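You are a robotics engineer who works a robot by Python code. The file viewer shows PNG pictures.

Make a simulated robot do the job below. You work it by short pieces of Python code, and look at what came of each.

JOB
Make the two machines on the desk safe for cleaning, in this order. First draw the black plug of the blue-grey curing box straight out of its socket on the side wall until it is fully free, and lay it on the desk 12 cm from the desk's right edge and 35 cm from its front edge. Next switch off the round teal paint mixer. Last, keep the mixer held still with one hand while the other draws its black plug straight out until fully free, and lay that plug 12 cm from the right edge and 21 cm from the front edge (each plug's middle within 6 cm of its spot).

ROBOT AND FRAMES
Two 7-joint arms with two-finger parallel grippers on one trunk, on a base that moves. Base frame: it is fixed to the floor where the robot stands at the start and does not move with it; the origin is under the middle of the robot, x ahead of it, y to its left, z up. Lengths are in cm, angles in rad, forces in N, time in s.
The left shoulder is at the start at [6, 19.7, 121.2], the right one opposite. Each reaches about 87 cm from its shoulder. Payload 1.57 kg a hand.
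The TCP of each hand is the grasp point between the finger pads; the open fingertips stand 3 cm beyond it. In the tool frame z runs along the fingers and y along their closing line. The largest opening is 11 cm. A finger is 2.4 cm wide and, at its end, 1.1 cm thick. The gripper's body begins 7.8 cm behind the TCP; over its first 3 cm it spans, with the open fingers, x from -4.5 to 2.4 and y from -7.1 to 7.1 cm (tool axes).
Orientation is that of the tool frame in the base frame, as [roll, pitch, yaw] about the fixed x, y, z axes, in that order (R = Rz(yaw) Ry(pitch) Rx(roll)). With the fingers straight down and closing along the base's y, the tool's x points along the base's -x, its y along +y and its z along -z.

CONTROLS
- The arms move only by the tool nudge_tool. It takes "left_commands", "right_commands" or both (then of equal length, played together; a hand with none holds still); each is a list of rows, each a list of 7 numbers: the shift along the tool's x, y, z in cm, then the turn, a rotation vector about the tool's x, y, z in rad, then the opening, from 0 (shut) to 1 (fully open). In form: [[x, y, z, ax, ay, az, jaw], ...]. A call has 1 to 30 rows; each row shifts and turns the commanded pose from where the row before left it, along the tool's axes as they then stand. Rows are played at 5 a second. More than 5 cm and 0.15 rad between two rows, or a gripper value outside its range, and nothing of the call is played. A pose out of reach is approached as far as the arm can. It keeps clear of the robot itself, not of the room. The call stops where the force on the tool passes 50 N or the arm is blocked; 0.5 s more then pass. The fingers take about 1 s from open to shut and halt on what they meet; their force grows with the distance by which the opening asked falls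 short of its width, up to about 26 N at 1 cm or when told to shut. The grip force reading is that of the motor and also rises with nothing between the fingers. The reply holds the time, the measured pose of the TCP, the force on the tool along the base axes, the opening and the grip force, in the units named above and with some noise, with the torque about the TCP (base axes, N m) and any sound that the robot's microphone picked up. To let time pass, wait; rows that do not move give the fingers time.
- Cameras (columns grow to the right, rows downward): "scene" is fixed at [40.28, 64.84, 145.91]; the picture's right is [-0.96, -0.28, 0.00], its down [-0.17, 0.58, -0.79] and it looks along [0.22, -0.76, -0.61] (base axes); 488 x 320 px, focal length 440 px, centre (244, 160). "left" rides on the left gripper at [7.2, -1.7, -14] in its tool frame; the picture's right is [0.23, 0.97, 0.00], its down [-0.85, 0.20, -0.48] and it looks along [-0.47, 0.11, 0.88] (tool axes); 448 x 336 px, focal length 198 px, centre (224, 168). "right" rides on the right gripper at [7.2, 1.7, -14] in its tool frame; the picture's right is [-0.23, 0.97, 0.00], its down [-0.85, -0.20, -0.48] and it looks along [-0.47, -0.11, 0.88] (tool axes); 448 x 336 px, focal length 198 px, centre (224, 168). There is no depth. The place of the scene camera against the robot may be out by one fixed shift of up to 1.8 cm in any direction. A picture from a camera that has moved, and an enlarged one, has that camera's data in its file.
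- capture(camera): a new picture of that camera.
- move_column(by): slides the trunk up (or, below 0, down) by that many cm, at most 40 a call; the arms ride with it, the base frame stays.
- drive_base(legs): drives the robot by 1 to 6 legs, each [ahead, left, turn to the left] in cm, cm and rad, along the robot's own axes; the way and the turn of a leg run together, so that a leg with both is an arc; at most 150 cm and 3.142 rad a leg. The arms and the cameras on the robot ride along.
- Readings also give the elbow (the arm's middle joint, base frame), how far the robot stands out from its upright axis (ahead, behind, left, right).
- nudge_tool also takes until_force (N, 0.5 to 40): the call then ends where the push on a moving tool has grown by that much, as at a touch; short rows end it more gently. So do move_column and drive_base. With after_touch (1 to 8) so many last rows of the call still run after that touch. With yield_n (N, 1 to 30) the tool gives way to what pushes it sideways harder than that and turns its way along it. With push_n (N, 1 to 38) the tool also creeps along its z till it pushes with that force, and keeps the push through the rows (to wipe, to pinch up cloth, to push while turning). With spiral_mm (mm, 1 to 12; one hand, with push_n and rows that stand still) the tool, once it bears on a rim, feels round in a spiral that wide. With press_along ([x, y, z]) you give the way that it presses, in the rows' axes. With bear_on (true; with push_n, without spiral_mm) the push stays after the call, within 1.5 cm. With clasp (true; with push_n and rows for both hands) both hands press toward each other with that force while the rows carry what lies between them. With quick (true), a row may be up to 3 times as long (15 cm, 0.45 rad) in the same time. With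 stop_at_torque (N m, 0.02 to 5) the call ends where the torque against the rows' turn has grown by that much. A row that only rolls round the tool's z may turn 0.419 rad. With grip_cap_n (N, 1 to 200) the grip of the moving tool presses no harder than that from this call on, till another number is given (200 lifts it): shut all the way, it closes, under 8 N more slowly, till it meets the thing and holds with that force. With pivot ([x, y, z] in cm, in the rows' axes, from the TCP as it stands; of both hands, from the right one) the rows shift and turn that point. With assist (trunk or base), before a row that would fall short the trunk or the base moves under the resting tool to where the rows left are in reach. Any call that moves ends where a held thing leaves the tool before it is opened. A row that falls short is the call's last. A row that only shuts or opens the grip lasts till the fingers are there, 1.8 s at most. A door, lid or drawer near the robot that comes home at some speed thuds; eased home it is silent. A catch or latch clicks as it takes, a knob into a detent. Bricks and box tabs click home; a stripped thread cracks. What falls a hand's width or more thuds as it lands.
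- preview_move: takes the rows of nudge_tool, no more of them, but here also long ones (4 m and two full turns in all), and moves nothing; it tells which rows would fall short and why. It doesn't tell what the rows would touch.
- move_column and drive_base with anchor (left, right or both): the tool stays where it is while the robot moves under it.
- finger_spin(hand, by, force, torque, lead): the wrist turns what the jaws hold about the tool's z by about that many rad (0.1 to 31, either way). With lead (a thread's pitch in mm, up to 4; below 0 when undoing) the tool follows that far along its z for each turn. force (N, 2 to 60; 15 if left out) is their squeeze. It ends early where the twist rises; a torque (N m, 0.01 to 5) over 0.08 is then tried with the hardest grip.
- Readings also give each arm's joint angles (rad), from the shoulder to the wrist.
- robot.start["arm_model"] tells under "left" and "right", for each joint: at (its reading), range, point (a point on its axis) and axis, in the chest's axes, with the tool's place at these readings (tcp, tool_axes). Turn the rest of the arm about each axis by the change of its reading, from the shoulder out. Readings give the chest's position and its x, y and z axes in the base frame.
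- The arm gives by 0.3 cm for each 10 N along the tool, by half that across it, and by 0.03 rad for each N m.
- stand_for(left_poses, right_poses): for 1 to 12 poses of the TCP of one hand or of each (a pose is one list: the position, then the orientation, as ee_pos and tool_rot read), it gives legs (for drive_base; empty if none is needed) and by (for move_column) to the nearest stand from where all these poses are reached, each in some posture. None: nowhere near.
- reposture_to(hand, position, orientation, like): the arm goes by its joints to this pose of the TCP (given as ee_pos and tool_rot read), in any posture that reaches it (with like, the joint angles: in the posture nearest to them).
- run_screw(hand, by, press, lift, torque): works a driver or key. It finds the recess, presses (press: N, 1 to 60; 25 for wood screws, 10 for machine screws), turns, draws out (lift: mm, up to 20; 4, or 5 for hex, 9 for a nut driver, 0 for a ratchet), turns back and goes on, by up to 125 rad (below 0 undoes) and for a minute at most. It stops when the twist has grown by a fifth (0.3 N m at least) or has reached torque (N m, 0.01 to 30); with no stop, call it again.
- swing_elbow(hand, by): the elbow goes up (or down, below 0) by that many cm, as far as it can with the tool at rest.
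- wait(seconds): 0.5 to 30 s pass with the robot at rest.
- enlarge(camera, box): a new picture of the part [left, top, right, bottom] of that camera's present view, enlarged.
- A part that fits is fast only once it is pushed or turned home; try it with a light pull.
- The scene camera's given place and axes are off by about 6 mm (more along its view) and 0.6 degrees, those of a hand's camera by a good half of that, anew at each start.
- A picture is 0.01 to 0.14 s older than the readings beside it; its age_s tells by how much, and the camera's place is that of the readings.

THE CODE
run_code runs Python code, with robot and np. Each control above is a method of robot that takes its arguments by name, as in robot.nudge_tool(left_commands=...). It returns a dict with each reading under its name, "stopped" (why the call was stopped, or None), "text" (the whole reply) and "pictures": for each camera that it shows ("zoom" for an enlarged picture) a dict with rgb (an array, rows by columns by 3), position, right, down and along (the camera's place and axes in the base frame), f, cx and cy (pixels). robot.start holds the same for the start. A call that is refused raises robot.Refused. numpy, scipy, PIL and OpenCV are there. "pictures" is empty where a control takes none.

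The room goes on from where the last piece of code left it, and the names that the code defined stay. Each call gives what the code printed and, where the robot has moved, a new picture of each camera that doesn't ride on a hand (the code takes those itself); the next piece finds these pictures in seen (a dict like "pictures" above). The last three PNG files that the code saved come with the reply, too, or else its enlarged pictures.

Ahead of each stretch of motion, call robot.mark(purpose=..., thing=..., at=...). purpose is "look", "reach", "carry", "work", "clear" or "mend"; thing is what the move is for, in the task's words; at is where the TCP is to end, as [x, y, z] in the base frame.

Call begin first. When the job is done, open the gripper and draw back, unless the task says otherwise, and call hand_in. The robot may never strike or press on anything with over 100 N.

Request:
begin()

```text
The code runs in /workdir/runs/start0.
clock: 0.0
left_ee_pos: [50.51, 27.26, 113.3]
left_tool_rot: [3.141, -0.001, 3.141]
left_ft_force: [-0.1, 0.5, 0.1]
left_moment: [0.04, 0.01, 0.02]
left_opening: 11.01
left_grip_force: 0.0
left_joint angles: [0.154, 0.408, -0.017, 1.621, 0.009, 1.11, -0.173]
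left_elbow: [21.46, 22.03, 148.29]
right_ee_pos: [36.26, -11.86, 109.16]
right_tool_rot: [3.141, -0.002, 3.141]
right_ft_force: [0.6, -0.4, 0.4]
right_moment: [-0.02, 0.02, -0.01]
right_opening: 10.99
right_grip_force: 0.1
right_joint angles: [-0.178, 0.072, 0.077, 2.243, -0.007, 0.827, 0.26]
right_elbow: [11.38, -18.28, 152.02]
trunk travel left (down, up): [-70.7, 28.3]
robot x, y, heading: [0.12, 0.27, -0.003]
stands out: [55.0, 32.3, 34.4, 30.5]
chest position: [0.33, 0.21, 121.16]
chest axes: [[1.0, 0.0, -0.0019], [0.0, 1.0, -0.0005], [0.0019, 0.0005, 1.0]]
at 0 s; pictures: scene
```

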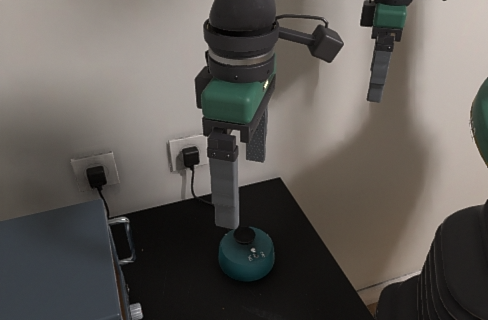

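```python
from PIL import Image
import json
def save(p,name,scale=2):
    im=Image.fromarray(p['rgb'].astype(np.uint8))
    im=im.resize((int(im.width*scale),int(im.height*scale)),Image.LANCZOS)
    im.save(name)
print(robot.start.keys())
print(robot.start['arm_model'])
P0={}
for c in ['scene','left','right']:
    r=robot.capture(camera=c)
    p=r['pictures'][c]; P0[c]=p
    print(c,{k:v for k,v in p.items() if k!='rgb'})
    save(p,c+'.png')
```

```text
dict_keys(['stopped', 'text', 'clock', 'left_ee_pos', 'left_tool_rot', 'left_ft_force', 'left_moment', 'left_opening', 'left_grip_force', 'left_joint angles', 'left_elbow', 'right_ee_pos', 'right_tool_rot', 'right_ft_force', 'right_moment', 'right_opening', 'right_grip_force', 'right_joint angles', 'right_elbow', 'trunk travel left (down, up)', 'robot x, y, heading', 'stands out', 'chest position', 'chest axes', 'pictures', 'arm_model'])
{'left': {'at': [0.15307, 0.40893, -0.01833, 1.62211, 0.0082, 1.10985, -0.17349], 'range': [[-2.25147, 2.25147], [-0.31416, 2.70526], [-2.56563, 2.56563], [0.03491, 2.56563], [-2.86234, 2.86234], [-2.00713, 2.00713], [-3.00197, 3.00197]], 'point': [[5.79, 19.67, -9.88], [5.77, 19.66, 0.12], [9.42, 20.22, 8.67], [21.13, 22.09, 27.24], [31.43, 23.87, 26.04], [50.01, 27.12, 16.73], [50.03, 27.13, 9.73]], 'axis': [[-0.0019, -0.0005, 1.0], [-0.1525, 0.9883, 0.0002], [-0.3912, -0.0602, -0.9183], [-0.169, 0.9856, 0.0074], [-0.8833, -0.1548, 0.4424], [-0.1726, 0.985, 0.0001], [-0.0026, -0.0005, 1.0]], 'slides': [False, False, False, False, False, False, False], 'tcp': [50.08, 27.14, -7.57], 'tool_axes': [[-1.0, 0.0, -0.0026], [0.0, 1.0, 0.0005], [0.0026, 0.0005, -1.0]]}, 'right': {'at': [-0.1775, 0.07069, 0.07749, 2.24257, -0.00733, 0.82764, 0.2597], 'range': [[-2.25147, 2.25147], [-0.31416, 2.70526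], [-2.56563, 2.56563], [0.03491, 2.56563], [-2.86234, 2.86234], [-2.00713, 2.00713], [-3.00197, 3.00197]], 'point': [[5.79, -19.77, -9.9], [5.77, -19.78, 0.1], [6.4, -19.67, 9.39], [11.3, -18.51, 30.84], [20.68, -16.04, 26.78], [35.69, -12.05, 12.59], [35.71, -12.05, 5.59]], 'axis': [[0.0019, 0.0005, -1.0], [-0.1766, 0.9843, 0.0001], [0.0677, 0.012, 0.9976], [-0.2521, 0.9677, 0.0055], [0.7134, 0.1897, -0.6746], [-0.2569, 0.9664, 0.0001], [0.0026, 0.0008, -1.0]], 'slides': [False, False, False, False, False, False, False], 'tcp': [35.76, -12.03, -11.71], 'tool_axes': [[-1.0, 0.0, -0.0026], [0.0, 1.0, 0.0008], [0.0026, 0.0008, -1.0]]}}
scene {'position': array([ 40.28,  64.84, 145.91]), 'right': array([-0.9608, -0.2773,  0.    ]), 'down': array([-0.1684,  0.5833, -0.7946]), 'along': array([ 0.2204, -0.7634, -0.6071]), 'f': 439.6, 'cx': 244.0, 'cy': 160.0, 'age_s': 0.042}
left {'position': array([ 43.31,  25.44, 127.29]), 'right': array([-2.276e-01,  9.737e-01,  3.000e-04]), 'down': array([0.8556, 0.1998, 0.4775]), 'along': array([ 0.4649,  0.109 , -0.8787]), 'f': 198.4, 'cx': 224.0, 'cy': 168.0, 'age_s': 0.032}
right {'position': array([ 29.05, -10.27, 123.24]), 'right': array([ 2.276e-01,  9.738e-01, -1.000e-04]), 'down': array([ 0.8558, -0.1999,  0.4773]), 'along': array([ 0.4647, -0.1088, -0.8788]), 'f': 198.4, 'cx': 224.0, 'cy': 168.0, 'age_s': 0.045}
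at 0 s; pictures: scene.png, left.png, right.png
```

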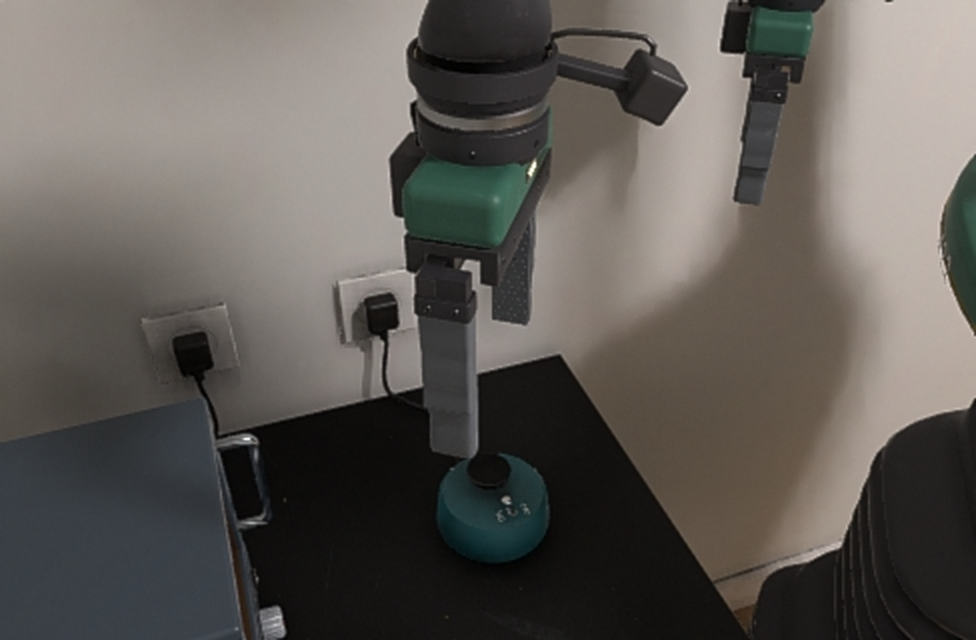

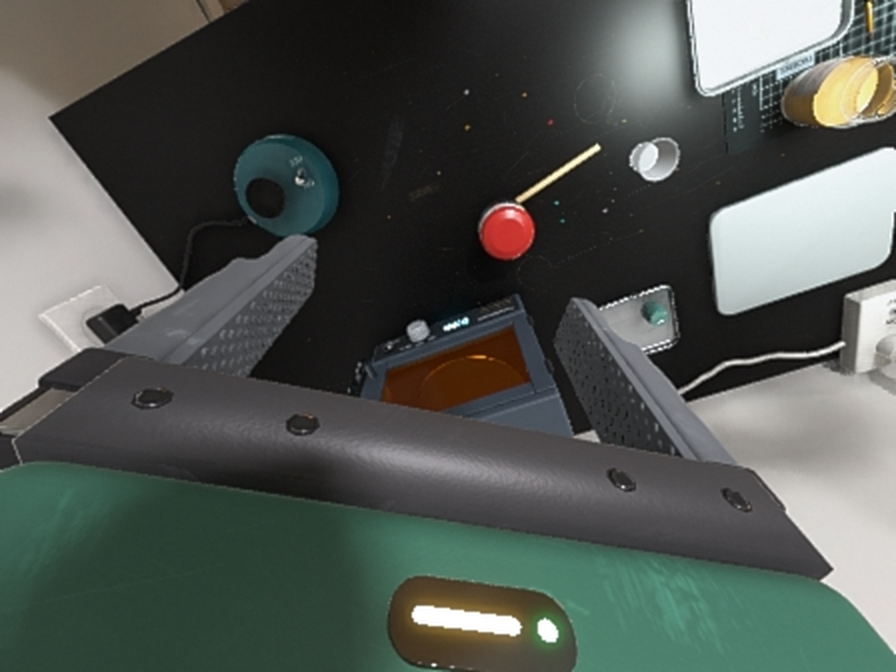

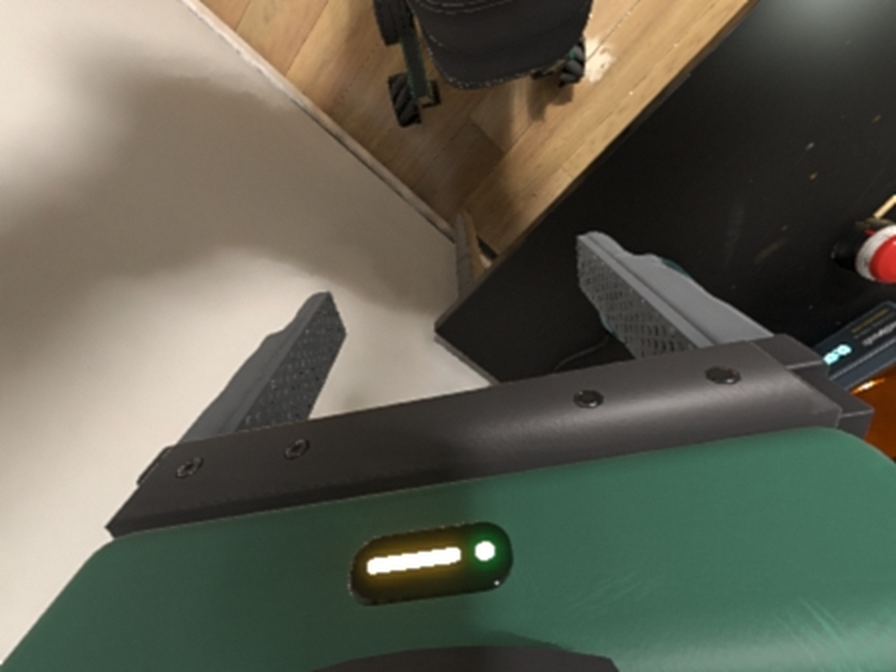

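```python
def ray(p,u,v):
    d=np.array(p['along'])+np.array(p['right'])*(u-p['cx'])/p['f']+np.array(p['down'])*(v-p['cy'])/p['f']
    return np.array(p['position'],float),d/np.linalg.norm(d)
def tri(*rays):
    A=np.zeros((3,3));b=np.zeros(3)
    for o,d in rays:
        M=np.eye(3)-np.outer(d,d);A+=M;b+=M@o
    x=np.linalg.solve(A,b)
    return x.round(2),[round(float(np.linalg.norm(np.cross(x-o,d))),2) for o,d in rays]
def atz(r,z):
    o,d=r;return o+d*(z-o[2])/d[2]
def proj(p,x):
    q=np.array(x)-p['position'];z=q@p['along']
    return np.array([p['cx']+p['f']*(q@p['right'])/z,p['cy']+p['f']*(q@p['down'])/z])
np.set_printoptions(precision=3,suppress=True)
print('corner',tri(ray(P0['scene'],560/2,354/2),ray(P0['left'],49/2,118/2),ray(P0['right'],435/2,325/2)))
print('mixer top',tri(ray(P0['scene'],489/2,468/2),ray(P0['left'],263/2,197/2)))
print('plug2',tri(ray(P0['scene'],382/2,312/2),ray(P0['left'],110/2,322/2)))
Z={}
for n,c,b in [('a','scene',[55,125,235,245]),('b','scene',[205,215,295,290]),('c','left',[100,50,190,130])]:
    r=robot.enlarge(camera=c,box=b);p=r['pictures']['zoom'];Z[n]=p
    print({k:v for k,v in p.items() if k!='rgb'},p['rgb'].shape)
    save(p,n+'.png',1.5)
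```

```text
corner (array([ 53.49, -17.92,  76.22]), [1.54, 0.43, 1.49])
mixer top (array([56.02,  7.21, 81.55]), [0.82, 0.82])
plug2 (array([ 74.28, -10.02,  84.26]), [0.66, 0.66])
{'position': array([ 40.28,  64.84, 145.91]), 'right': array([-0.961, -0.277,  0.   ]), 'down': array([-0.168,  0.583, -0.795]), 'along': array([ 0.22 , -0.763, -0.607]), 'f': 1172.3, 'cx': 508.0, 'cy': 93.3, 'age_s': 0.042} (320, 488, 3)
{'position': array([ 40.28,  64.84, 145.91]), 'right': array([-0.961, -0.277,  0.   ]), 'down': array([-0.168,  0.583, -0.795]), 'along': array([ 0.22 , -0.763, -0.607]), 'f': 1875.6, 'cx': 218.4, 'cy': -234.7, 'age_s': 0.042} (320, 488, 3)
{'position': array([ 43.31,  25.44, 127.29]), 'right': array([-0.228,  0.974,  0.   ]), 'down': array([0.856, 0.2  , 0.477]), 'along': array([ 0.465,  0.109, -0.879]), 'f': 833.2, 'cx': 555.8, 'cy': 495.6, 'age_s': 0.032} (336, 448, 3)
at 0 s; pictures: a.png, b.png, c.png
```

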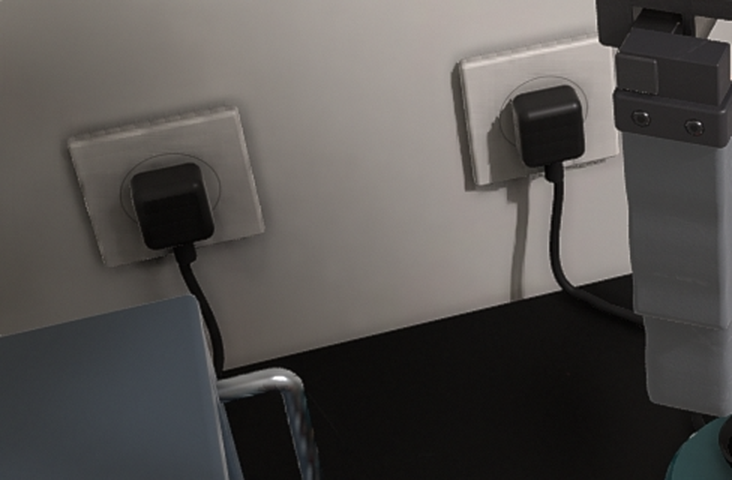

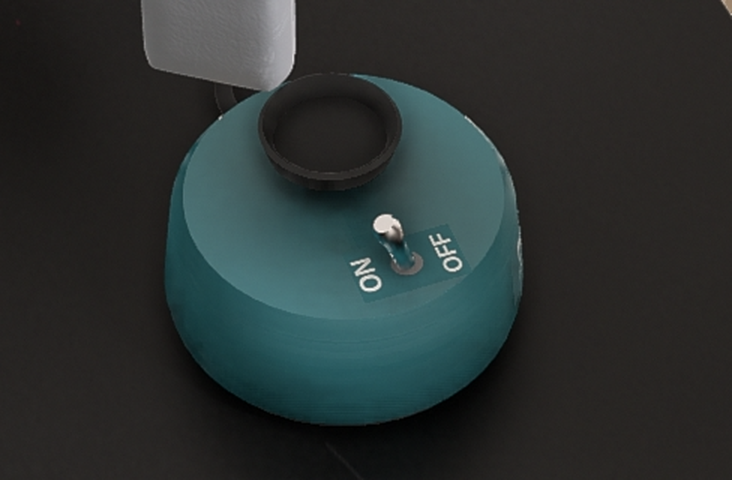

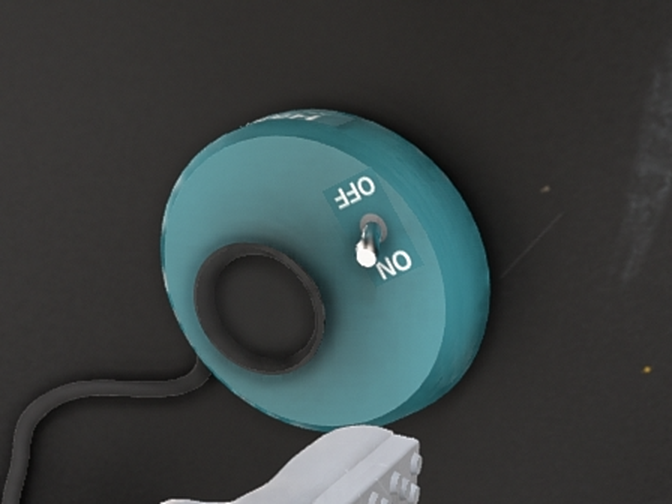

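```python
def zoom(c,b,n,s=2,g=1.0):
    r=robot.enlarge(camera=c,box=b);p=r['pictures']['zoom'];Z[n]=p
    q=dict(p);q['rgb']=255*(p['rgb']/255.)**g
    save(q,n+'.png',s);return p
zoom('left',[0,40,120,130],'d',g=.7)
zoom('right',[190,110,290,185],'e',g=.7)
zoom('scene',[190,130,310,235],'f',g=.7)
```

```text
at 0 s; pictures: d.png, e.png, f.png
```

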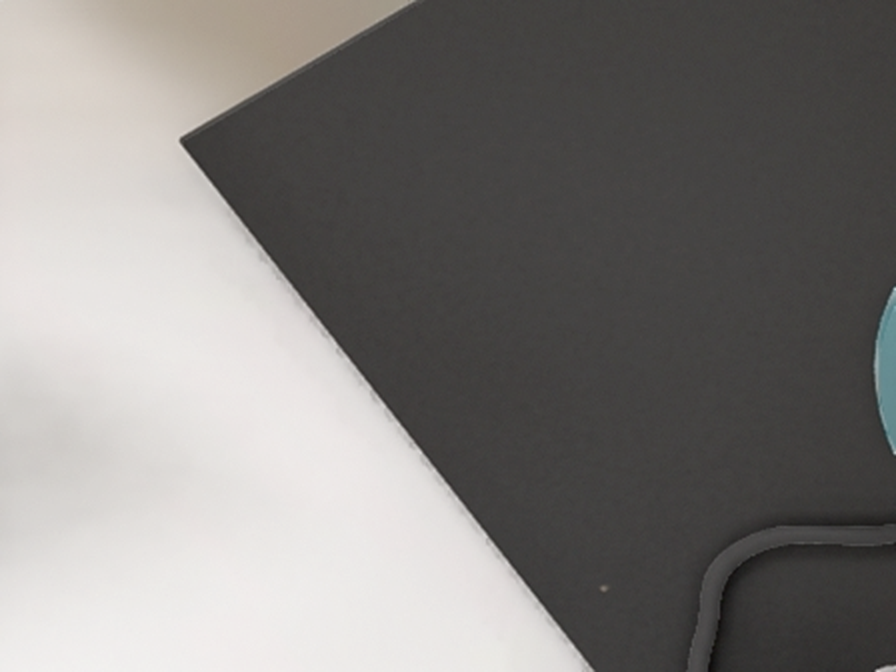

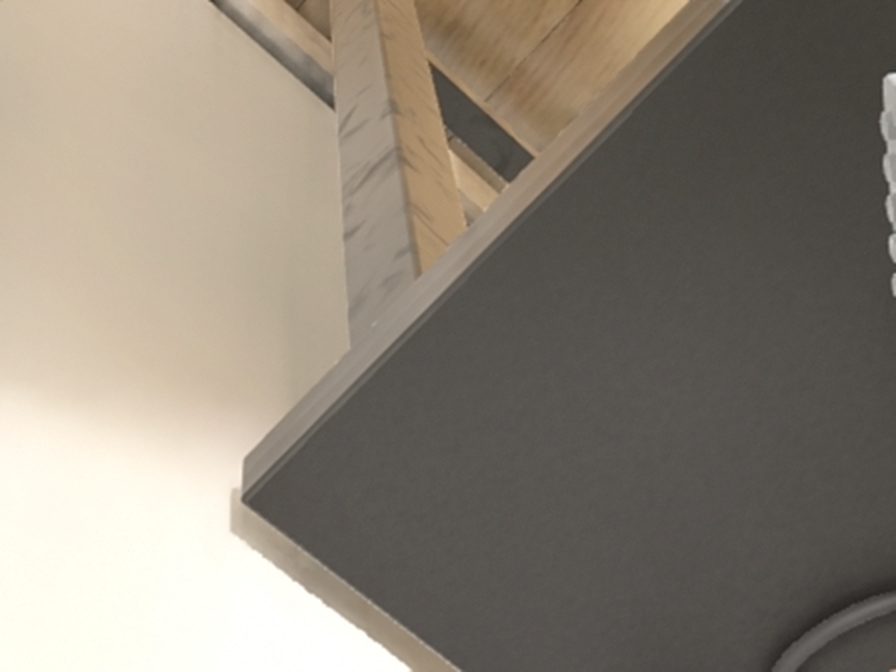

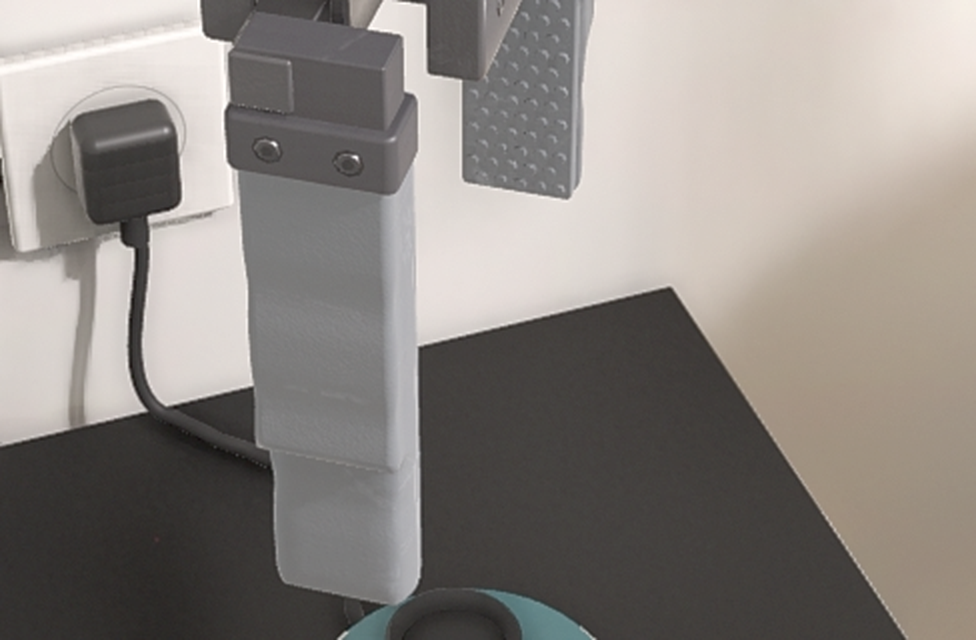

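```python
def R_(n,u,v,s=2): return ray(Z[n],u/s,v/s)
cL=R_('d',181,141);cR=R_('e',242,501);cS=R_('f',670,287)
c,_=tri(cL,cR);print('corner',c,_)
z=c[2]
print('right edge L',atz(R_('d',594,672),z),'front L',atz(R_('d',425,0),z), atz(ray(P0['left'],246/2,0),z))
print('right edge R',atz(R_('e',460,672),z),'front R',atz(R_('e',742,0),z),atz(ray(P0['right'],762/2,0),z))
print('scene',atz(cS,z),atz(R_('f',0,446),z),atz(R_('f',905,640),z),atz(ray(P0['scene'],110,218.5),z))
# fingers
for n,x in [('Lin tip',[50.51+1.2,27.26-5.5,110.3]),('Lin tip',[50.51-1.2,27.26-5.5,110.3]),('Lout',[50.51+1.2,27.26+6.6,110.3]),('Lout',[50.51-1.2,27.26+6.6,110.3]),('corner',c)]:
    print(n,proj(Z['f'],x)*2)
for x in [[36.26+1.2,-11.86+6.6,106.16],[36.26-1.2,-11.86+6.6,106.16]]: print(proj(P0['scene'],x)*2)
print('lever tip',tri(R_('b',386,223,1.5),R_('c',365,255,1.5)))
print('lever base',tri(R_('b',406,264,1.5),R_('c',372,229,1.5)))
print('cup',tri(R_('b',330,123,1.5),R_('c',257,309,1.5)))
zoom('scene',[340,40,430,110],'g',g=.7)
zoom('left',[10,125,110,200],'h',g=.7)
```

```text
corner [ 52.94 -17.83  76.7 ] [0.3, 0.3]
right edge L [67.64  -7.838 76.7  ] front L [ 47.763 -10.361  76.7  ] [37.643  3.525 76.7  ]
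right edge R [ 60.043 -12.536  76.7  ] front R [41.413 -1.62  76.7  ] [26.153 19.875 76.7  ]
scene [ 54.975 -17.967  76.7  ] [77.223 -1.767 76.7  ] [42.983 -1.4   76.7  ] [87.938  6.465 76.7  ]
Lin tip [496.701 241.172]
Lin tip [606.486 260.887]
Lout [317.33  648.182]
Lout [446.566 676.305]
corner [718.567 298.025]
[740.81  219.221]
[769.061 223.169]
lever tip (array([53.18, 11.34, 82.45]), [0.77, 0.77])
lever base (array([52.68, 10.88, 80.3 ]), [0.75, 0.75])
cup (array([55.99,  7.53, 81.83]), [0.79, 0.79])
at 0 s; pictures: g.png, h.png
```

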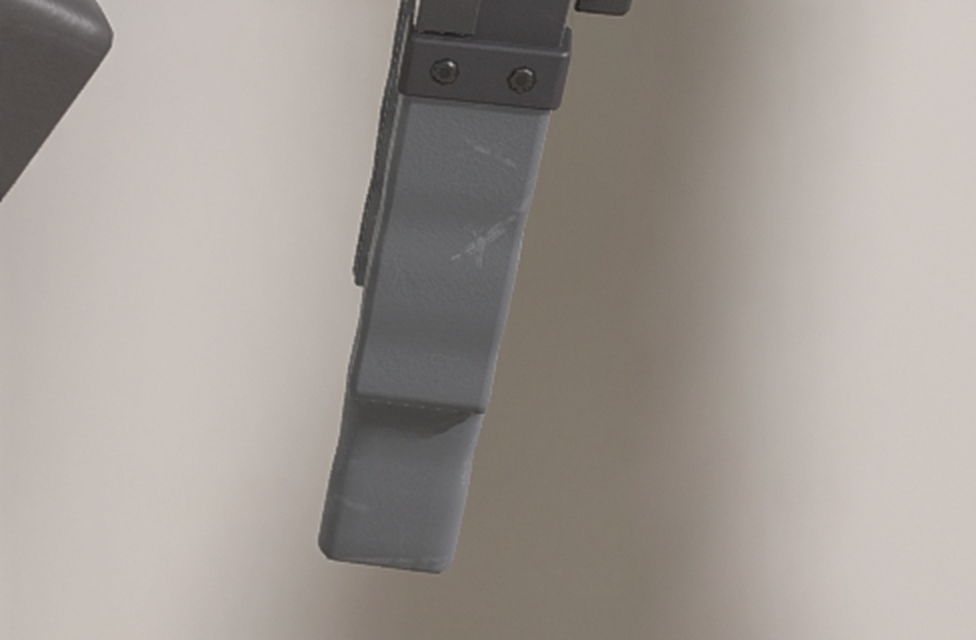

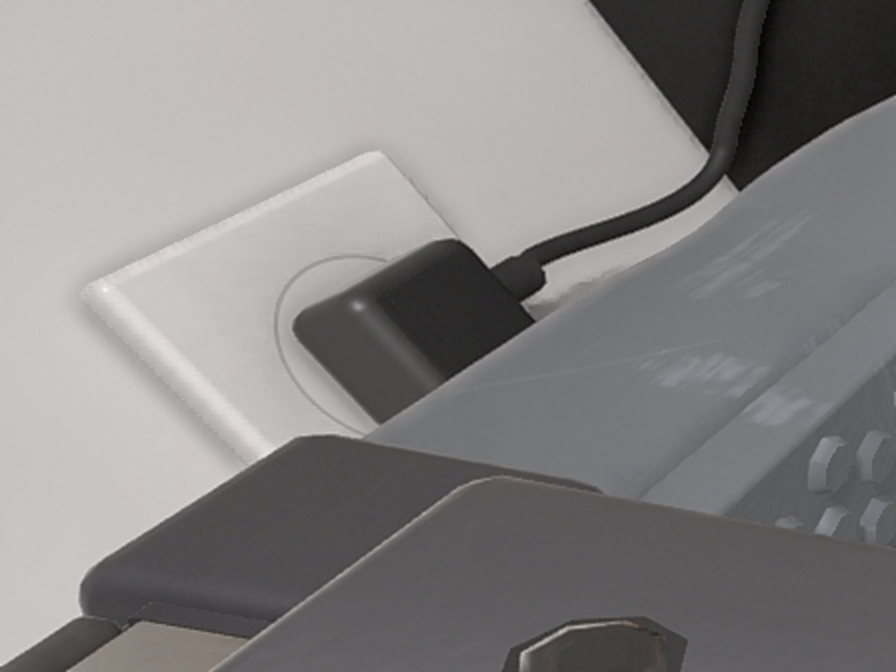

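```python
zoom('scene',[0,180,200,320],'i',g=.6)
zoom('left',[160,125,300,230],'j',g=.6)
zoom('right',[340,80,448,220],'k',g=.6)
```

```text
at 0 s; pictures: i.png, j.png, k.png
```

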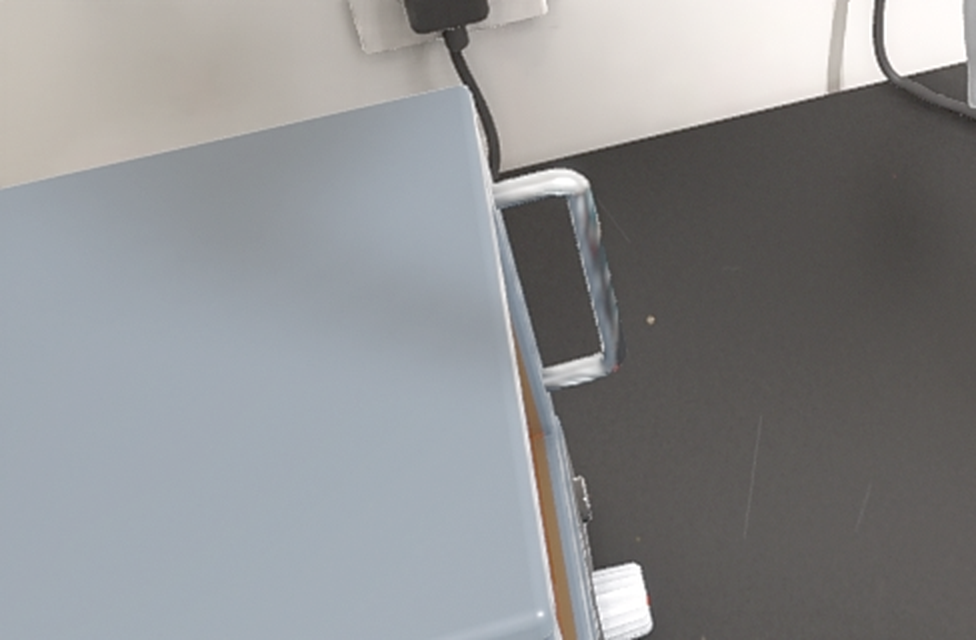

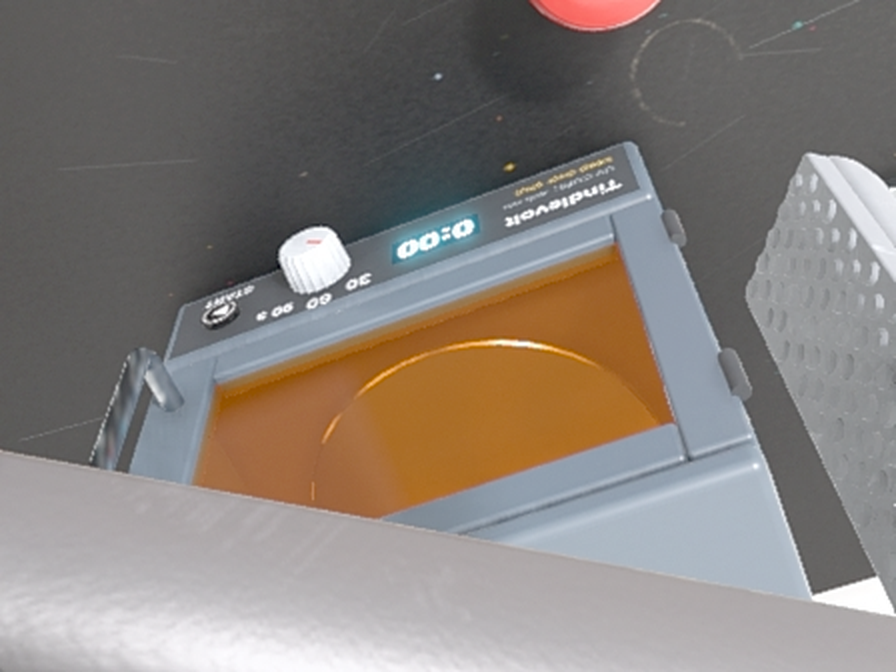

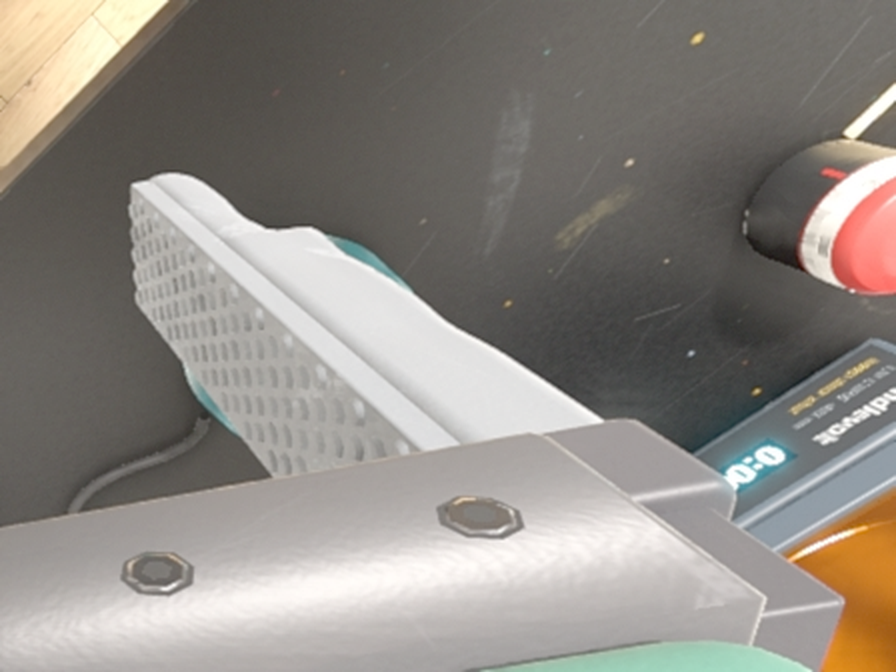

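```python
from scipy.spatial.transform import Rotation as Rot
from scipy.optimize import least_squares
Z['S']=P0['scene'];Z['L']=P0['left'];Z['R']=P0['right']
camof=dict(a='S',b='S',f='S',g='S',i='S',S='S',c='L',d='L',h='L',j='L',L='L',e='R',k='R',R='R')
sc=lambda n:1.5 if n in 'abc' else 2
obs={
'corner':[('d',181,141),('e',242,501),('f',670,287)],
'blue':[('j',437,76),('k',690,353)],
'or':[('j',510,167),('k',756,391)],
'or2':[('j',499,119),('k',745,362)],
'yel':[('L',467.5,127.5),('k',697,38)],
'wh':[('L',438.5,173),('k',629,162)],
'or3':[('L',389,217),('k',508,302)],
'tip':[('b',386,223),('c',365,255)],
'lbase':[('b',406,264),('c',372,229)],
'cup':[('b',330,123),('c',257,309)],
'O_on':[('b',371,283),('c',402,261)],
'O_off':[('b',452,264),('c',367,186)],
'boxTL':[('i',552,632),('j',757,449)],
'relief2':[('f',135,235),('h',520,277)],
'start':[('i',588,499),('j',219,311)],
}
known=[([50.51+1.2,27.26-5.5,110.3],('f',463,184)),([50.51-1.2,27.26-5.5,110.3],('f',572,201)),
([50.51,27.26+6.6,110.3],('f',340,595)),([36.26,-11.86+6.6,106.16],('g',384,567))]
ondesk=['corner','blue','or','or2','yel','wh','or3']
edges=[('d',594,672,'r'),('d',425,0,'f'),('L',246,0,'f'),('e',460,672,'r'),('e',742,0,'f'),('R',762,0,'f'),('f',0,446,'r'),('f',905,640,'f'),('i',503,172,'r'),('S',747,638,'f'),('h',738,190,'r')]
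names=list(obs)
def corr(p,d):
    q=dict(p);Rr=Rot.from_rotvec(d[3:]).as_matrix()
    q['position']=p['position']+d[:3]
    for k in['right','down','along']:q[k]=Rr@p[k]
    return q
def res(x):
    D={'S':x[:6],'L':x[6:12],'R':x[12:18]};zd,th=x[18:20];X=dict(zip(names,x[20:].reshape(-1,3)))
    r=[]
    for n in names:
        for (im,u,v) in obs[n]:
            p=corr(Z[im],D[camof[im]]);r+=list((proj(p,X[n])-np.array([u,v])/sc(im))/p['f']/0.0012)
    for xx,(im,u,v) in known:
        p=corr(Z[im],D[camof[im]]);r+=list((proj(p,xx)-np.array([u,v])/sc(im))/p['f']/0.004)
    for n in ondesk:r.append((X[n][2]-zd)/0.05)
    for im,u,v,k in edges:
        q=atz(ray(corr(Z[im],D[camof[im]]),u/sc(im),v/sc(im)),zd)-X['corner']
        r.append((q[:2]@([-np.sin(th),np.cos(th)] if k=='r' else [np.cos(th),np.sin(th)]))/0.15)
    r+=list(x[:3]/1.0)+list(x[3:6]/0.007)+list(x[6:9]/.25)+list(x[9:12]/.004)+list(x[12:15]/.25)+list(x[15:18]/.004)
    return np.array(r)
x0=np.r_[np.zeros(18),76.7,.618,np.concatenate([tri(*[R_(i,u,v,sc(i)) for i,u,v in obs[n]])[0] for n in names])]
s=least_squares(res,x0,loss='soft_l1');x=s.x
print(s.cost,x[:18].reshape(3,6),x[18],np.degrees(x[19]));print(res(x).round(1))
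X=dict(zip(names,x[20:].reshape(-1,3)));D={'S':x[:6],'L':x[6:12],'R':x[12:18]};zd,th=x[18:20]
C=X['corner'].copy();C[2]=0
U=np.array([np.cos(th),np.sin(th),0]);V=np.array([-np.sin(th),np.cos(th),0]);W=np.array([0,0,1.])
M=np.c_[U,V,W]
todesk=lambda p:M.T@(np.array(p)-C)
tobase=lambda q:C+M@np.array(q,float)
for n in names:print(n,X[n],todesk(X[n]))
def Rc(im,u,v):return ray(corr(Z[im],D[camof[im]]),u/sc(im),v/sc(im))
def atplane(r,ax,val):
    o,d=todesk(r[0]),M.T@r[1];return o+d*(val-o[ax])/d[ax]
for vv in [-1,0,1]:
  print(vv)
  for n,a in [('p1 TL',('a',69,143)),('p1 TR',('a',237,110)),('p1 BL',('a',106,267)),('p1 BR',('a',265,232)),('p2 TL',('a',460,63)),('p2 BL',('a',477,186)),('p2 BR',('f',233,205)),('p2 TR',('h',104,290)),('p2 BR',('h',383,154))]:
    print(n,atplane(Rc(*a),1,vv))
```

```text
9.484304402102289 [[-0.652  0.535 -0.794  0.002 -0.    -0.008]
 [ 0.367  0.727 -0.575  0.002 -0.001 -0.   ]
 [ 0.095 -0.078  0.028 -0.001 -0.003  0.003]] 75.13775510830118 35.42748127785597
[-0.2 -0.1  0.2  0.4  0.   0.3 -0.  -0.   0.   0.  -0.3 -0.   0.2  0.
  0.1 -0.1 -0.   0.1 -0.2  0.3  0.1 -0.4  0.6 -0.1 -0.4  0.2  0.1 -0.1
 -0.   0.2  0.3  0.1 -0.   0.2  0.   0.  -0.   0.   0.5  0.2 -0.1  0.2
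 -0.1 -0.   0.  -0.   0.3  0.1 -0.   0.1 -0.1 -0.1  0.  -0.1 -0.2 -0.3
  0.1 -0.2 -0.1 -0.1  0.  -0.1 -0.4  0.1 -0.4  0.3  0.1  0.1 -1.2  0.6
 -0.2 -0.  -0.1  0.   0.   0.3  0.  -0.3  0.2 -1.1 -0.4  0.5  0.  -0.1
 -0.3  0.5  0.5 -0.1 -0.7  0.5 -0.8  0.3 -0.  -1.1  1.5  2.9 -2.3  0.6
 -0.2 -0.1  0.4 -0.3  0.1 -0.2 -0.7  0.7]
corner [ 53.771 -18.005  75.126] [ 0.     0.    75.126]
blue [61.344 31.615 75.137] [34.934 36.042 75.137]
or [64.719 35.746 75.131] [40.079 37.453 75.131]
or2 [62.627 34.704 75.138] [37.771 37.816 75.138]
yel [43.921 28.644 75.138] [19.015 43.721 75.138]
wh [49.403 26.486 75.15 ] [22.231 38.785 75.15 ]
or3 [55.922 21.453 75.138] [24.625 30.905 75.138]
tip [52.76  12.251 82.033] [16.715 25.24  82.033]
lbase [52.28  11.76  79.834] [16.039 25.118 79.834]
cup [55.452  8.609 81.679] [16.797 20.712 81.679]
O_on [53.057 12.913 80.061] [17.34  25.607 80.061]
O_off [50.896 11.591 80.071] [14.813 25.782 80.071]
boxTL [61.943 40.363 98.22 ] [40.493 42.824 98.22 ]
relief2 [71.451 -5.126 84.055] [21.872  0.246 84.055]
start [72.518 24.526 79.074] [39.93  23.789 79.074]
-1
p1 TL [45.874 -1.    91.576]
p1 TR [37.665 -1.    91.562]
p1 BL [45.907 -1.    83.325]
p1 BR [37.65  -1.    83.359]
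p2 TL [26.085 -1.    91.743]
p2 BL [26.019 -1.    83.359]
p2 BR [17.809 -1.    83.412]
p2 TR [17.888 -1.    91.595]
p2 BR [17.862 -1.    83.517]
0
p1 TL [45.757  0.    92.27 ]
p1 TR [37.654  0.    92.256]
p1 BL [45.789  0.    84.127]
p1 BR [37.639  0.    84.159]
p2 TL [26.224  0.    92.435]
p2 BL [26.159  0.    84.159]
p2 BR [18.055  0.    84.212]
p2 TR [17.876 -0.    92.415]
p2 BR [17.851  0.    84.525]
1
p1 TL [45.639  1.    92.965]
p1 TR [37.642  1.    92.951]
p1 BL [45.671  1.    84.928]
p1 BR [37.628  1.    84.96 ]
p2 TL [26.363  1.    93.127]
p2 BL [26.299  1.    84.96 ]
p2 BR [18.301  1.    85.012]
p2 TR [17.864  1.    93.235]
p2 BR [17.84   1.    85.534]
at 0 s; pictures: none, as the robot has not moved
```

```python
print('box TR',atplane(Rc('i',465,87),2,98.2),atplane(Rc('i',0,188),2,98.2),'BR',atplane(Rc('j',183,305),2,76),'BL',atplane(Rc('j',634,143),2,76))
print('handle low',todesk(tri(Rc('i',612,366),Rc('j',143,358))[0]),'top',atplane(Rc('i',580,180),0,36.5))
print('bottle cap',todesk(tri(Rc('L',507,232),Rc('k',900,240))[0]))
for uv in [(688,88),(660,125),(670,55),(640,50),(620,100)]:
    o,d=Rc('S',*uv);q=o+d*(25.5-o[1])/d[1];print('cam body tool x,z',50.51-q[0],113.3-q[2])
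for uv in [(408,125),(395,80),(575,85),(385,40)]:print('wheel',atz(Rc('R',*uv),7))
for uv in [('c',200,372),('d',770,538),('d',712,590),('h',722,150)]:print('cord',atplane(Rc(*uv),2,75.4))
for n,a in [('p1',('a',131,176)),('p1',('a',199,163)),('p2',('a',513,94)),('p2',('a',574,84))]:print(n,atplane(Rc(*a),1,-.7))
for n,a in [('p1',('a',146,251)),('p1',('a',214,236)),('p2',('a',525,169)),('p2',('a',586,156))]:print(n,atplane(Rc(*a),1,1.3))
def ori(al,side,yaw=0):
    # tilt al (deg) : fingers point down and toward the wall; side=+1 camera on wall side
    a=np.radians(al);z=np.array([0,-np.sin(a),-np.cos(a)]);x=side*np.array([0,-np.cos(a),np.sin(a)])
    return M@Rot.from_euler('z',yaw,degrees=True).as_matrix()@np.c_[x,np.cross(z,x),z]
def pose(q,Rm):return list(map(float,np.r_[tobase(q),Rot.from_matrix(Rm).as_euler('xyz')]))
p1=[pose([41.8,2.2,89.1],ori(33,1)),pose([41.8,6.2,89.1],ori(33,1)),pose([41.8,7,96],ori(33,1)),pose([35,12,79.5],ori(0,1))]
p2=[pose([22,2.2,89.1],ori(33,1)),pose([22,6.2,89.1],ori(33,1)),pose([21,12,79.5],ori(0,1))]
print('B',robot.stand_for(left_poses=p1+[pose([17,25.2,84],ori(0,1)),pose([16.8,24,81.5],ori(45,1))],right_poses=p2))
print('A',robot.stand_for(left_poses=[pose([17,27,84],ori(30,-1)),pose([16.8,24,81.5],ori(40,-1))],right_poses=p1+p2))
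zoom('right',[150,0,330,135],'m',g=.6)
zoom('scene',[320,60,488,320],'n',g=.6)
```

```text
box TR [40.607 20.512 98.2  ] [55.286 20.353 98.2  ] BR [40.476 21.232 76.   ] BL [40.68  42.872 76.   ]
handle low [38.001 22.282 84.61 ] top [ 36.5    98.066 165.786]
bottle cap [30.812 43.694 80.39 ]
cam body tool x,z 9.310527805299053 -15.545925738248101
cam body tool x,z 8.253680499091189 -13.568610916124939
cam body tool x,z 8.301448930141952 -17.00744122986687
cam body tool x,z 6.92576523282024 -17.102273264473055
cam body tool x,z 6.23346481270962 -14.600281645751721
wheel [ 28.149 -20.788   7.   ]
wheel [ 17.975 -21.248   7.   ]
wheel [29.022 21.969  7.   ]
wheel [  9.768 -21.262   7.   ]
cord [17.882 14.251 75.4  ]
cord [16.543  9.018 75.4  ]
cord [17.23   6.002 75.4  ]
cord [21.79   0.625 75.4  ]
p1 [43.449 -0.7   89.034]
p1 [40.08  -0.7   88.977]
p2 [23.512 -0.7   89.288]
p2 [20.127 -0.7   89.128]
p1 [43.56   1.3   85.638]
p1 [40.148  1.3   85.659]
p2 [23.644  1.3   85.648]
p2 [20.218  1.3   85.637]
B {'stopped': None, 'text': 'legs: [[22.5, 15.0, 0.0], [0.0, 0.0, -0.262]]\nby: 10.0', 'legs': [[22.5, 15.0, 0.0], [0.0, 0.0, -0.262]], 'by': 10.0, 'pictures': {}}
A {'stopped': None, 'text': 'legs: [[22.5, 15.0, 0.0], [0.0, 0.0, 0.524]]\nby: 10.0', 'legs': [[22.5, 15.0, 0.0], [0.0, 0.0, 0.524]], 'by': 10.0, 'pictures': {}}
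at 0 s; pictures: scene, m.png, n.png
```

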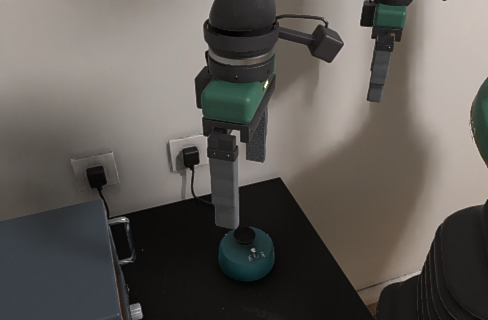

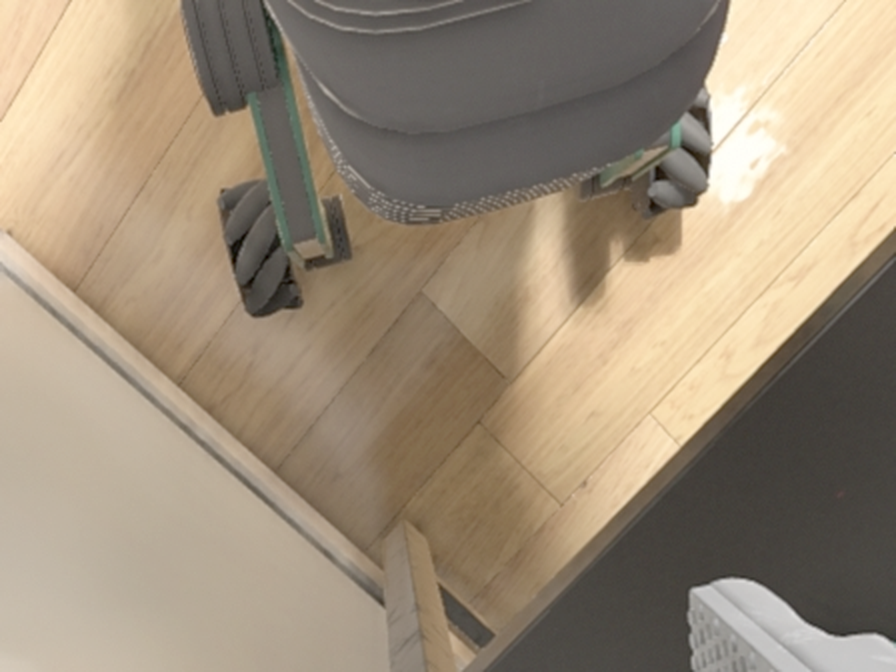

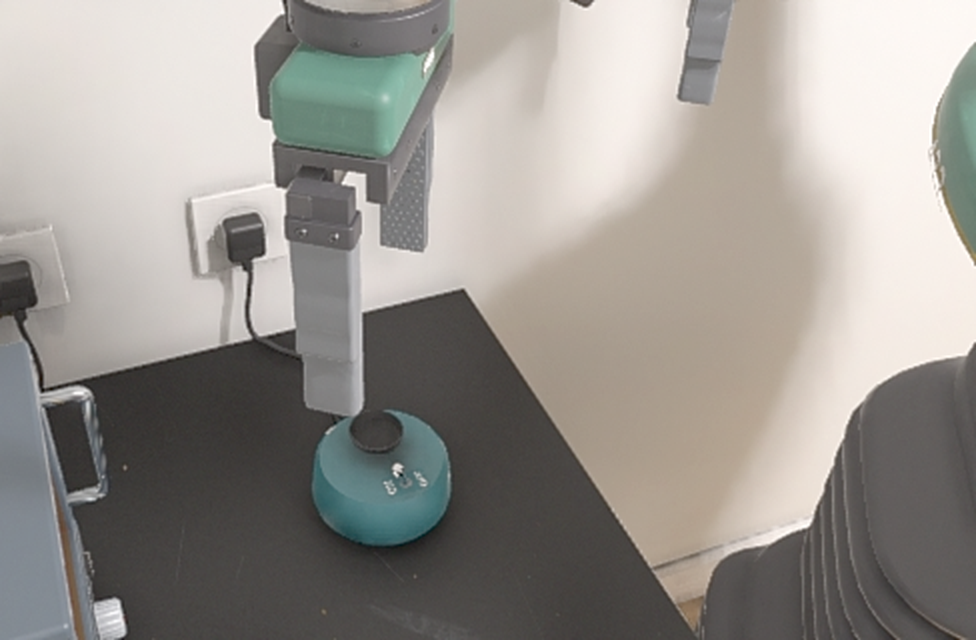

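```python
def aty(r,y):
    o,d=r;return o+d*(y-o[1])/d[1]
for uv in [(932,140),(976,340),(880,375),(850,410),(815,520),(730,560),(700,620)]:
    print(uv,[aty(Rc('n',*uv),y).round(0) for y in (-12,0,12)])
for uv in [(385,215),(430,222),(590,178),(670,120),(330,150),(400,130),(600,90)]:
    print(uv,[atz(Rc('m',*uv),z).round(0) for z in (45,60,75,90)])
AM=robot.start['arm_model']
def fk(h,q):
    m=AM[h];Rm=np.eye(3);t=np.zeros(3);pts=[];axs=[]
    for i in range(7):
        p=np.array(m['point'][i]);a=np.array(m['axis'][i]);a=a/np.linalg.norm(a)
        pts.append(Rm@p+t);axs.append(Rm@a)
        Ri=Rot.from_rotvec(a*(q[i]-m['at'][i])).as_matrix()
        t=Rm@(p-Ri@p)+t;Rm=Rm@Ri
    return Rm@np.array(m['tcp'])+t,Rm@np.array(m['tool_axes']).T,np.array(pts),np.array(axs)
for h in['left']:
    for q4 in [0.035,0.2,0.4,0.6,0.8,1.0,1.62]:
        q=np.array(AM[h]['at']);q[3]=q4;_,_,pts,_=fk(h,q);print(q4,np.linalg.norm(pts[5]-pts[1]))
print(todesk([0,0,0]),todesk([6,19.7,121]),todesk([6,-19.7,121]),todesk([50.5,27.3,113.3]),todesk([36.3,-11.9,109.2]))
```

```text
Traceback (most recent call last):
  File "code8", line 5, in <module>
    print(uv,[aty(Rc('n',*uv),y).round(0) for y in (-12,0,12)])
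                  ~~^^^^^^^^^
  File "code6", line 58, in Rc
    def Rc(im,u,v):return ray(corr(Z[im],D[camof[im]]),u/sc(im),v/sc(im))
                                           ~~~~~^^^^
KeyError: 'n'
at 0 s; pictures: none, as the robot has not moved
```

```python
camof.update(n='S',m='R')
for uv in [(932,140),(976,340),(880,375),(850,410),(815,520),(730,560),(700,620)]:
    print(uv,[aty(Rc('n',*uv),y).round(0) for y in (-12,0,12)])
for uv in [(385,215),(430,222),(590,178),(670,120),(330,150),(400,130),(600,90)]:
    print(uv,[atz(Rc('m',*uv),z).round(0) for z in (45,60,75,90)])
AM=robot.start['arm_model']
def fk(h,q):
    m=AM[h];Rm=np.eye(3);t=np.zeros(3);pts=[];axs=[]
    for i in range(7):
        p=np.array(m['point'][i]);a=np.array(m['axis'][i]);a=a/np.linalg.norm(a)
        pts.append(Rm@p+t);axs.append(Rm@a)
        Ri=Rot.from_rotvec(a*(q[i]-m['at'][i])).as_matrix()
        t=Rm@(p-Ri@p)+t;Rm=Rm@Ri
    return Rm@np.array(m['tcp'])+t,Rm@np.array(m['tool_axes']).T,np.array(pts),np.array(axs)
for h in['left']:
    for q4 in [0.035,0.2,0.4,0.6,0.8,1.0,1.62]:
        q=np.array(AM[h]['at']);q[3]=q4;_,_,pts,_=fk(h,q);print(q4,np.linalg.norm(pts[5]-pts[1]))
print(todesk([0,0,0]),todesk([6,19.7,121]),todesk([6,-19.7,121]),todesk([50.5,27.3,113.3]),todesk([36.3,-11.9,109.2]))
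```

```text
(932, 140) [array([ 18., -12., 102.]), array([ 22.,   0., 109.]), array([ 25.,  12., 116.])]
(976, 340) [array([ 10., -12.,  84.]), array([14.,  0., 94.]), array([ 19.,  12., 103.])]
(880, 375) [array([ 16., -12.,  79.]), array([19.,  0., 89.]), array([23., 12., 99.])]
(850, 410) [array([ 17., -12.,  74.]), array([20.,  0., 85.]), array([24., 12., 96.])]
(815, 520) [array([ 16., -12.,  59.]), array([20.,  0., 72.]), array([24., 12., 85.])]
(730, 560) [array([ 23., -12.,  50.]), array([25.,  0., 65.]), array([28., 12., 79.])]
(700, 620) [array([ 24., -12.,  39.]), array([26.,  0., 55.]), array([29., 12., 72.])]
(385, 215) [array([25., -8., 45.]), array([26., -9., 60.]), array([26., -9., 75.]), array([27., -9., 90.])]
(430, 222) [array([26., -5., 45.]), array([26., -6., 60.]), array([27., -7., 75.]), array([28., -8., 90.])]
(590, 178) [array([26.,  5., 45.]), array([26.,  2., 60.]), array([27., -1., 75.]), array([28., -4., 90.])]
(670, 120) [array([24., 11., 45.]), array([25.,  7., 60.]), array([26.,  3., 75.]), array([27., -1., 90.])]
(330, 150) [array([ 20., -11.,  45.]), array([ 22., -11.,  60.]), array([ 24., -11.,  75.]), array([ 25., -11.,  90.])]
(400, 130) [array([20., -6., 45.]), array([22., -7., 60.]), array([24., -8., 75.]), array([25., -9., 90.])]
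(600, 90) [array([21.,  7., 45.]), array([23.,  3., 60.]), array([24.,  0., 75.]), array([26., -3., 90.])]
0.035 62.114829549987085
0.2 62.39815485008123
0.4 62.17255839262203
0.6 61.32575663654658
0.8 59.8662106446163
1.0 57.80850390309089
1.62 47.88282854413308
[-33.378  45.841   0.   ] [-17.07   58.415 121.   ] [-39.909  26.31  121.   ] [ 23.597  38.813 113.3  ] [-10.697  15.102 109.2  ]
at 0 s; pictures: none, as the robot has not moved
```

```python
zoom('left',[288,0,448,120],'o',g=.8)
zoom('left',[280,100,448,260],'p',g=.8)
camof.update(o='L',p='L')
for uv in [(700,95),(850,35),(896,0),(715,310),(680,390),(850,345),(896,300)]:print(uv,atplane(Rc('L',*uv),2,75.1))
```

```text
(700, 95) [25.844 68.864 75.1  ]
(850, 35) [26.216 83.985 75.1  ]
(896, 0) [24.813 88.116 75.1  ]
(715, 310) [54.09  68.277 75.1  ]
(680, 390) [66.728 61.936 75.1  ]
(850, 345) [67.895 86.619 75.1  ]
(896, 300) [62.224 92.142 75.1  ]
at 0 s; pictures: o.png, p.png
```

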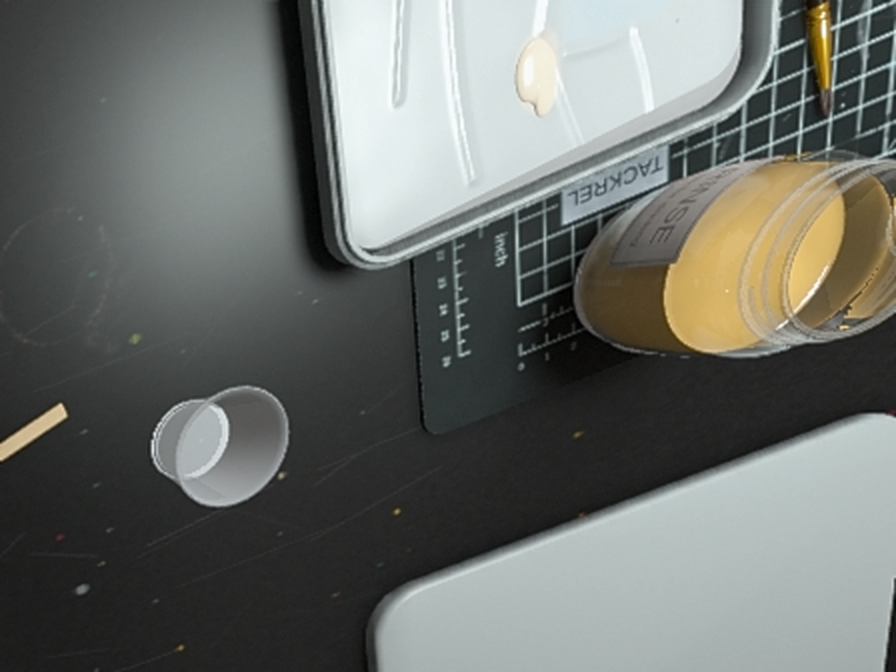

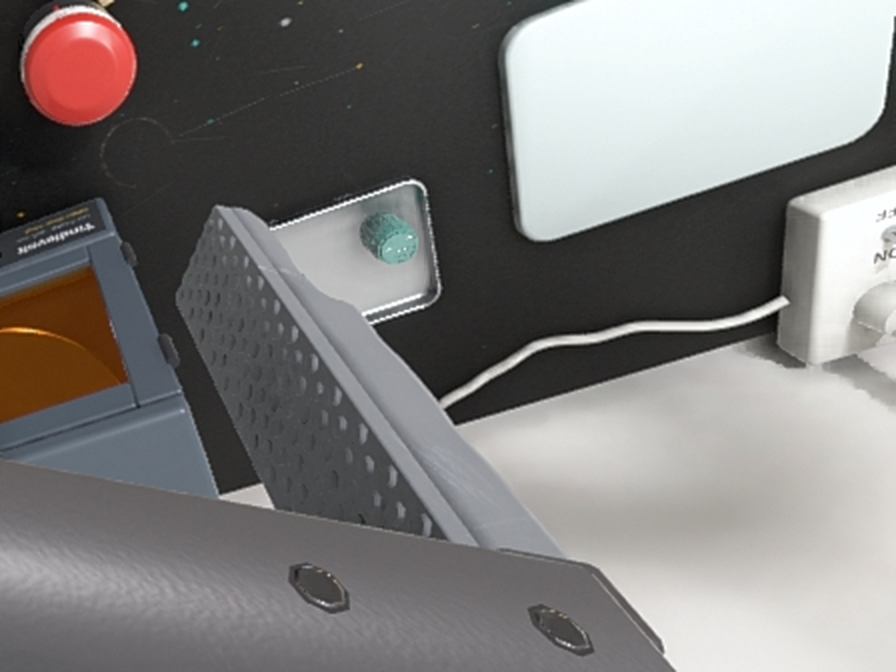

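```python
from scipy.interpolate import PchipInterpolator
from scipy.spatial.transform import Slerp
ST={k:v for k,v in robot.start.items() if k!='pictures'}
def upd(r,show=True):
    ST.update({k:v for k,v in r.items() if k!='pictures'})
    if show:
        print('stopped:',r['stopped'],'clock',r.get('clock'))
        for h in['left','right']:
            if h+'_ee_pos' in r:
                p,Rm=cur(h);print(h,'desk',todesk(p),'z',M.T@Rm[:,2],'y',M.T@Rm[:,1],'F',M.T@np.array(r[h+'_ft_force']),'open',r[h+'_opening'],r[h+'_grip_force'],'q',r[h+'_joint angles'],'elb',todesk(r[h+'_elbow']))
        for k in r:
            if k not in robot.start:print(k,r[k])
    return r
def cur(h):return np.array(ST[h+'_ee_pos'],float),Rot.from_euler('xyz',ST[h+'_tool_rot']).as_matrix()
JAW={'left':1.0,'right':1.0}
def rows_for(h,wps,vmax=4.0,wmax=0.135,ramp=3,n=None):
    p0,R0=cur(h)
    P=[p0]+[tobase(w[0]) for w in wps];Rs=[R0]+[w[1] if w[1] is not None else R0 for w in wps];J=[JAW[h]]+[w[2] for w in wps]
    rs=Rot.from_matrix(np.array(Rs))
    T=np.r_[0,np.cumsum([max(np.linalg.norm(P[i+1]-P[i])/vmax,(rs[i].inv()*rs[i+1]).magnitude()/wmax,.3) for i in range(len(wps))])]
    N=n or int(np.ceil(T[-1]+ramp-1))
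    w=np.minimum(1,np.minimum(np.arange(1,N+1),np.arange(N,0,-1))/ramp);t=np.clip(np.cumsum(w)/w.sum()*T[-1],0,T[-1])
    pp=PchipInterpolator(T,np.array(P))(t);rr=Slerp(T,rs)(t).as_matrix();jj=np.interp(t,T,J)
    rows=[];a,A=p0,R0
    for b,B,j in zip(pp,rr,jj):
        rows.append([float(v) for v in np.r_[A.T@(b-a),Rot.from_matrix(A.T@B).as_rotvec(),j]]);a,A=b,B
    return rows
def play(h,rows,**kw):
    r=robot.nudge_tool(**{h+'_commands':rows},**kw);JAW[h]=rows[-1][6];return upd(r)
rows=rows_for('right',[([14,11,102],ori(15,1),0.65)])
print(len(rows),np.linalg.norm(np.array(rows)[:,3:6],axis=1).max())
print(robot.preview_move(right_commands=rows)['text'])
print(tobase([-26,38,0]))
```

```text
19 0.1293217014336819
every row is in reach
[10.557 -2.112  0.   ]
at 0 s; pictures: scene
```

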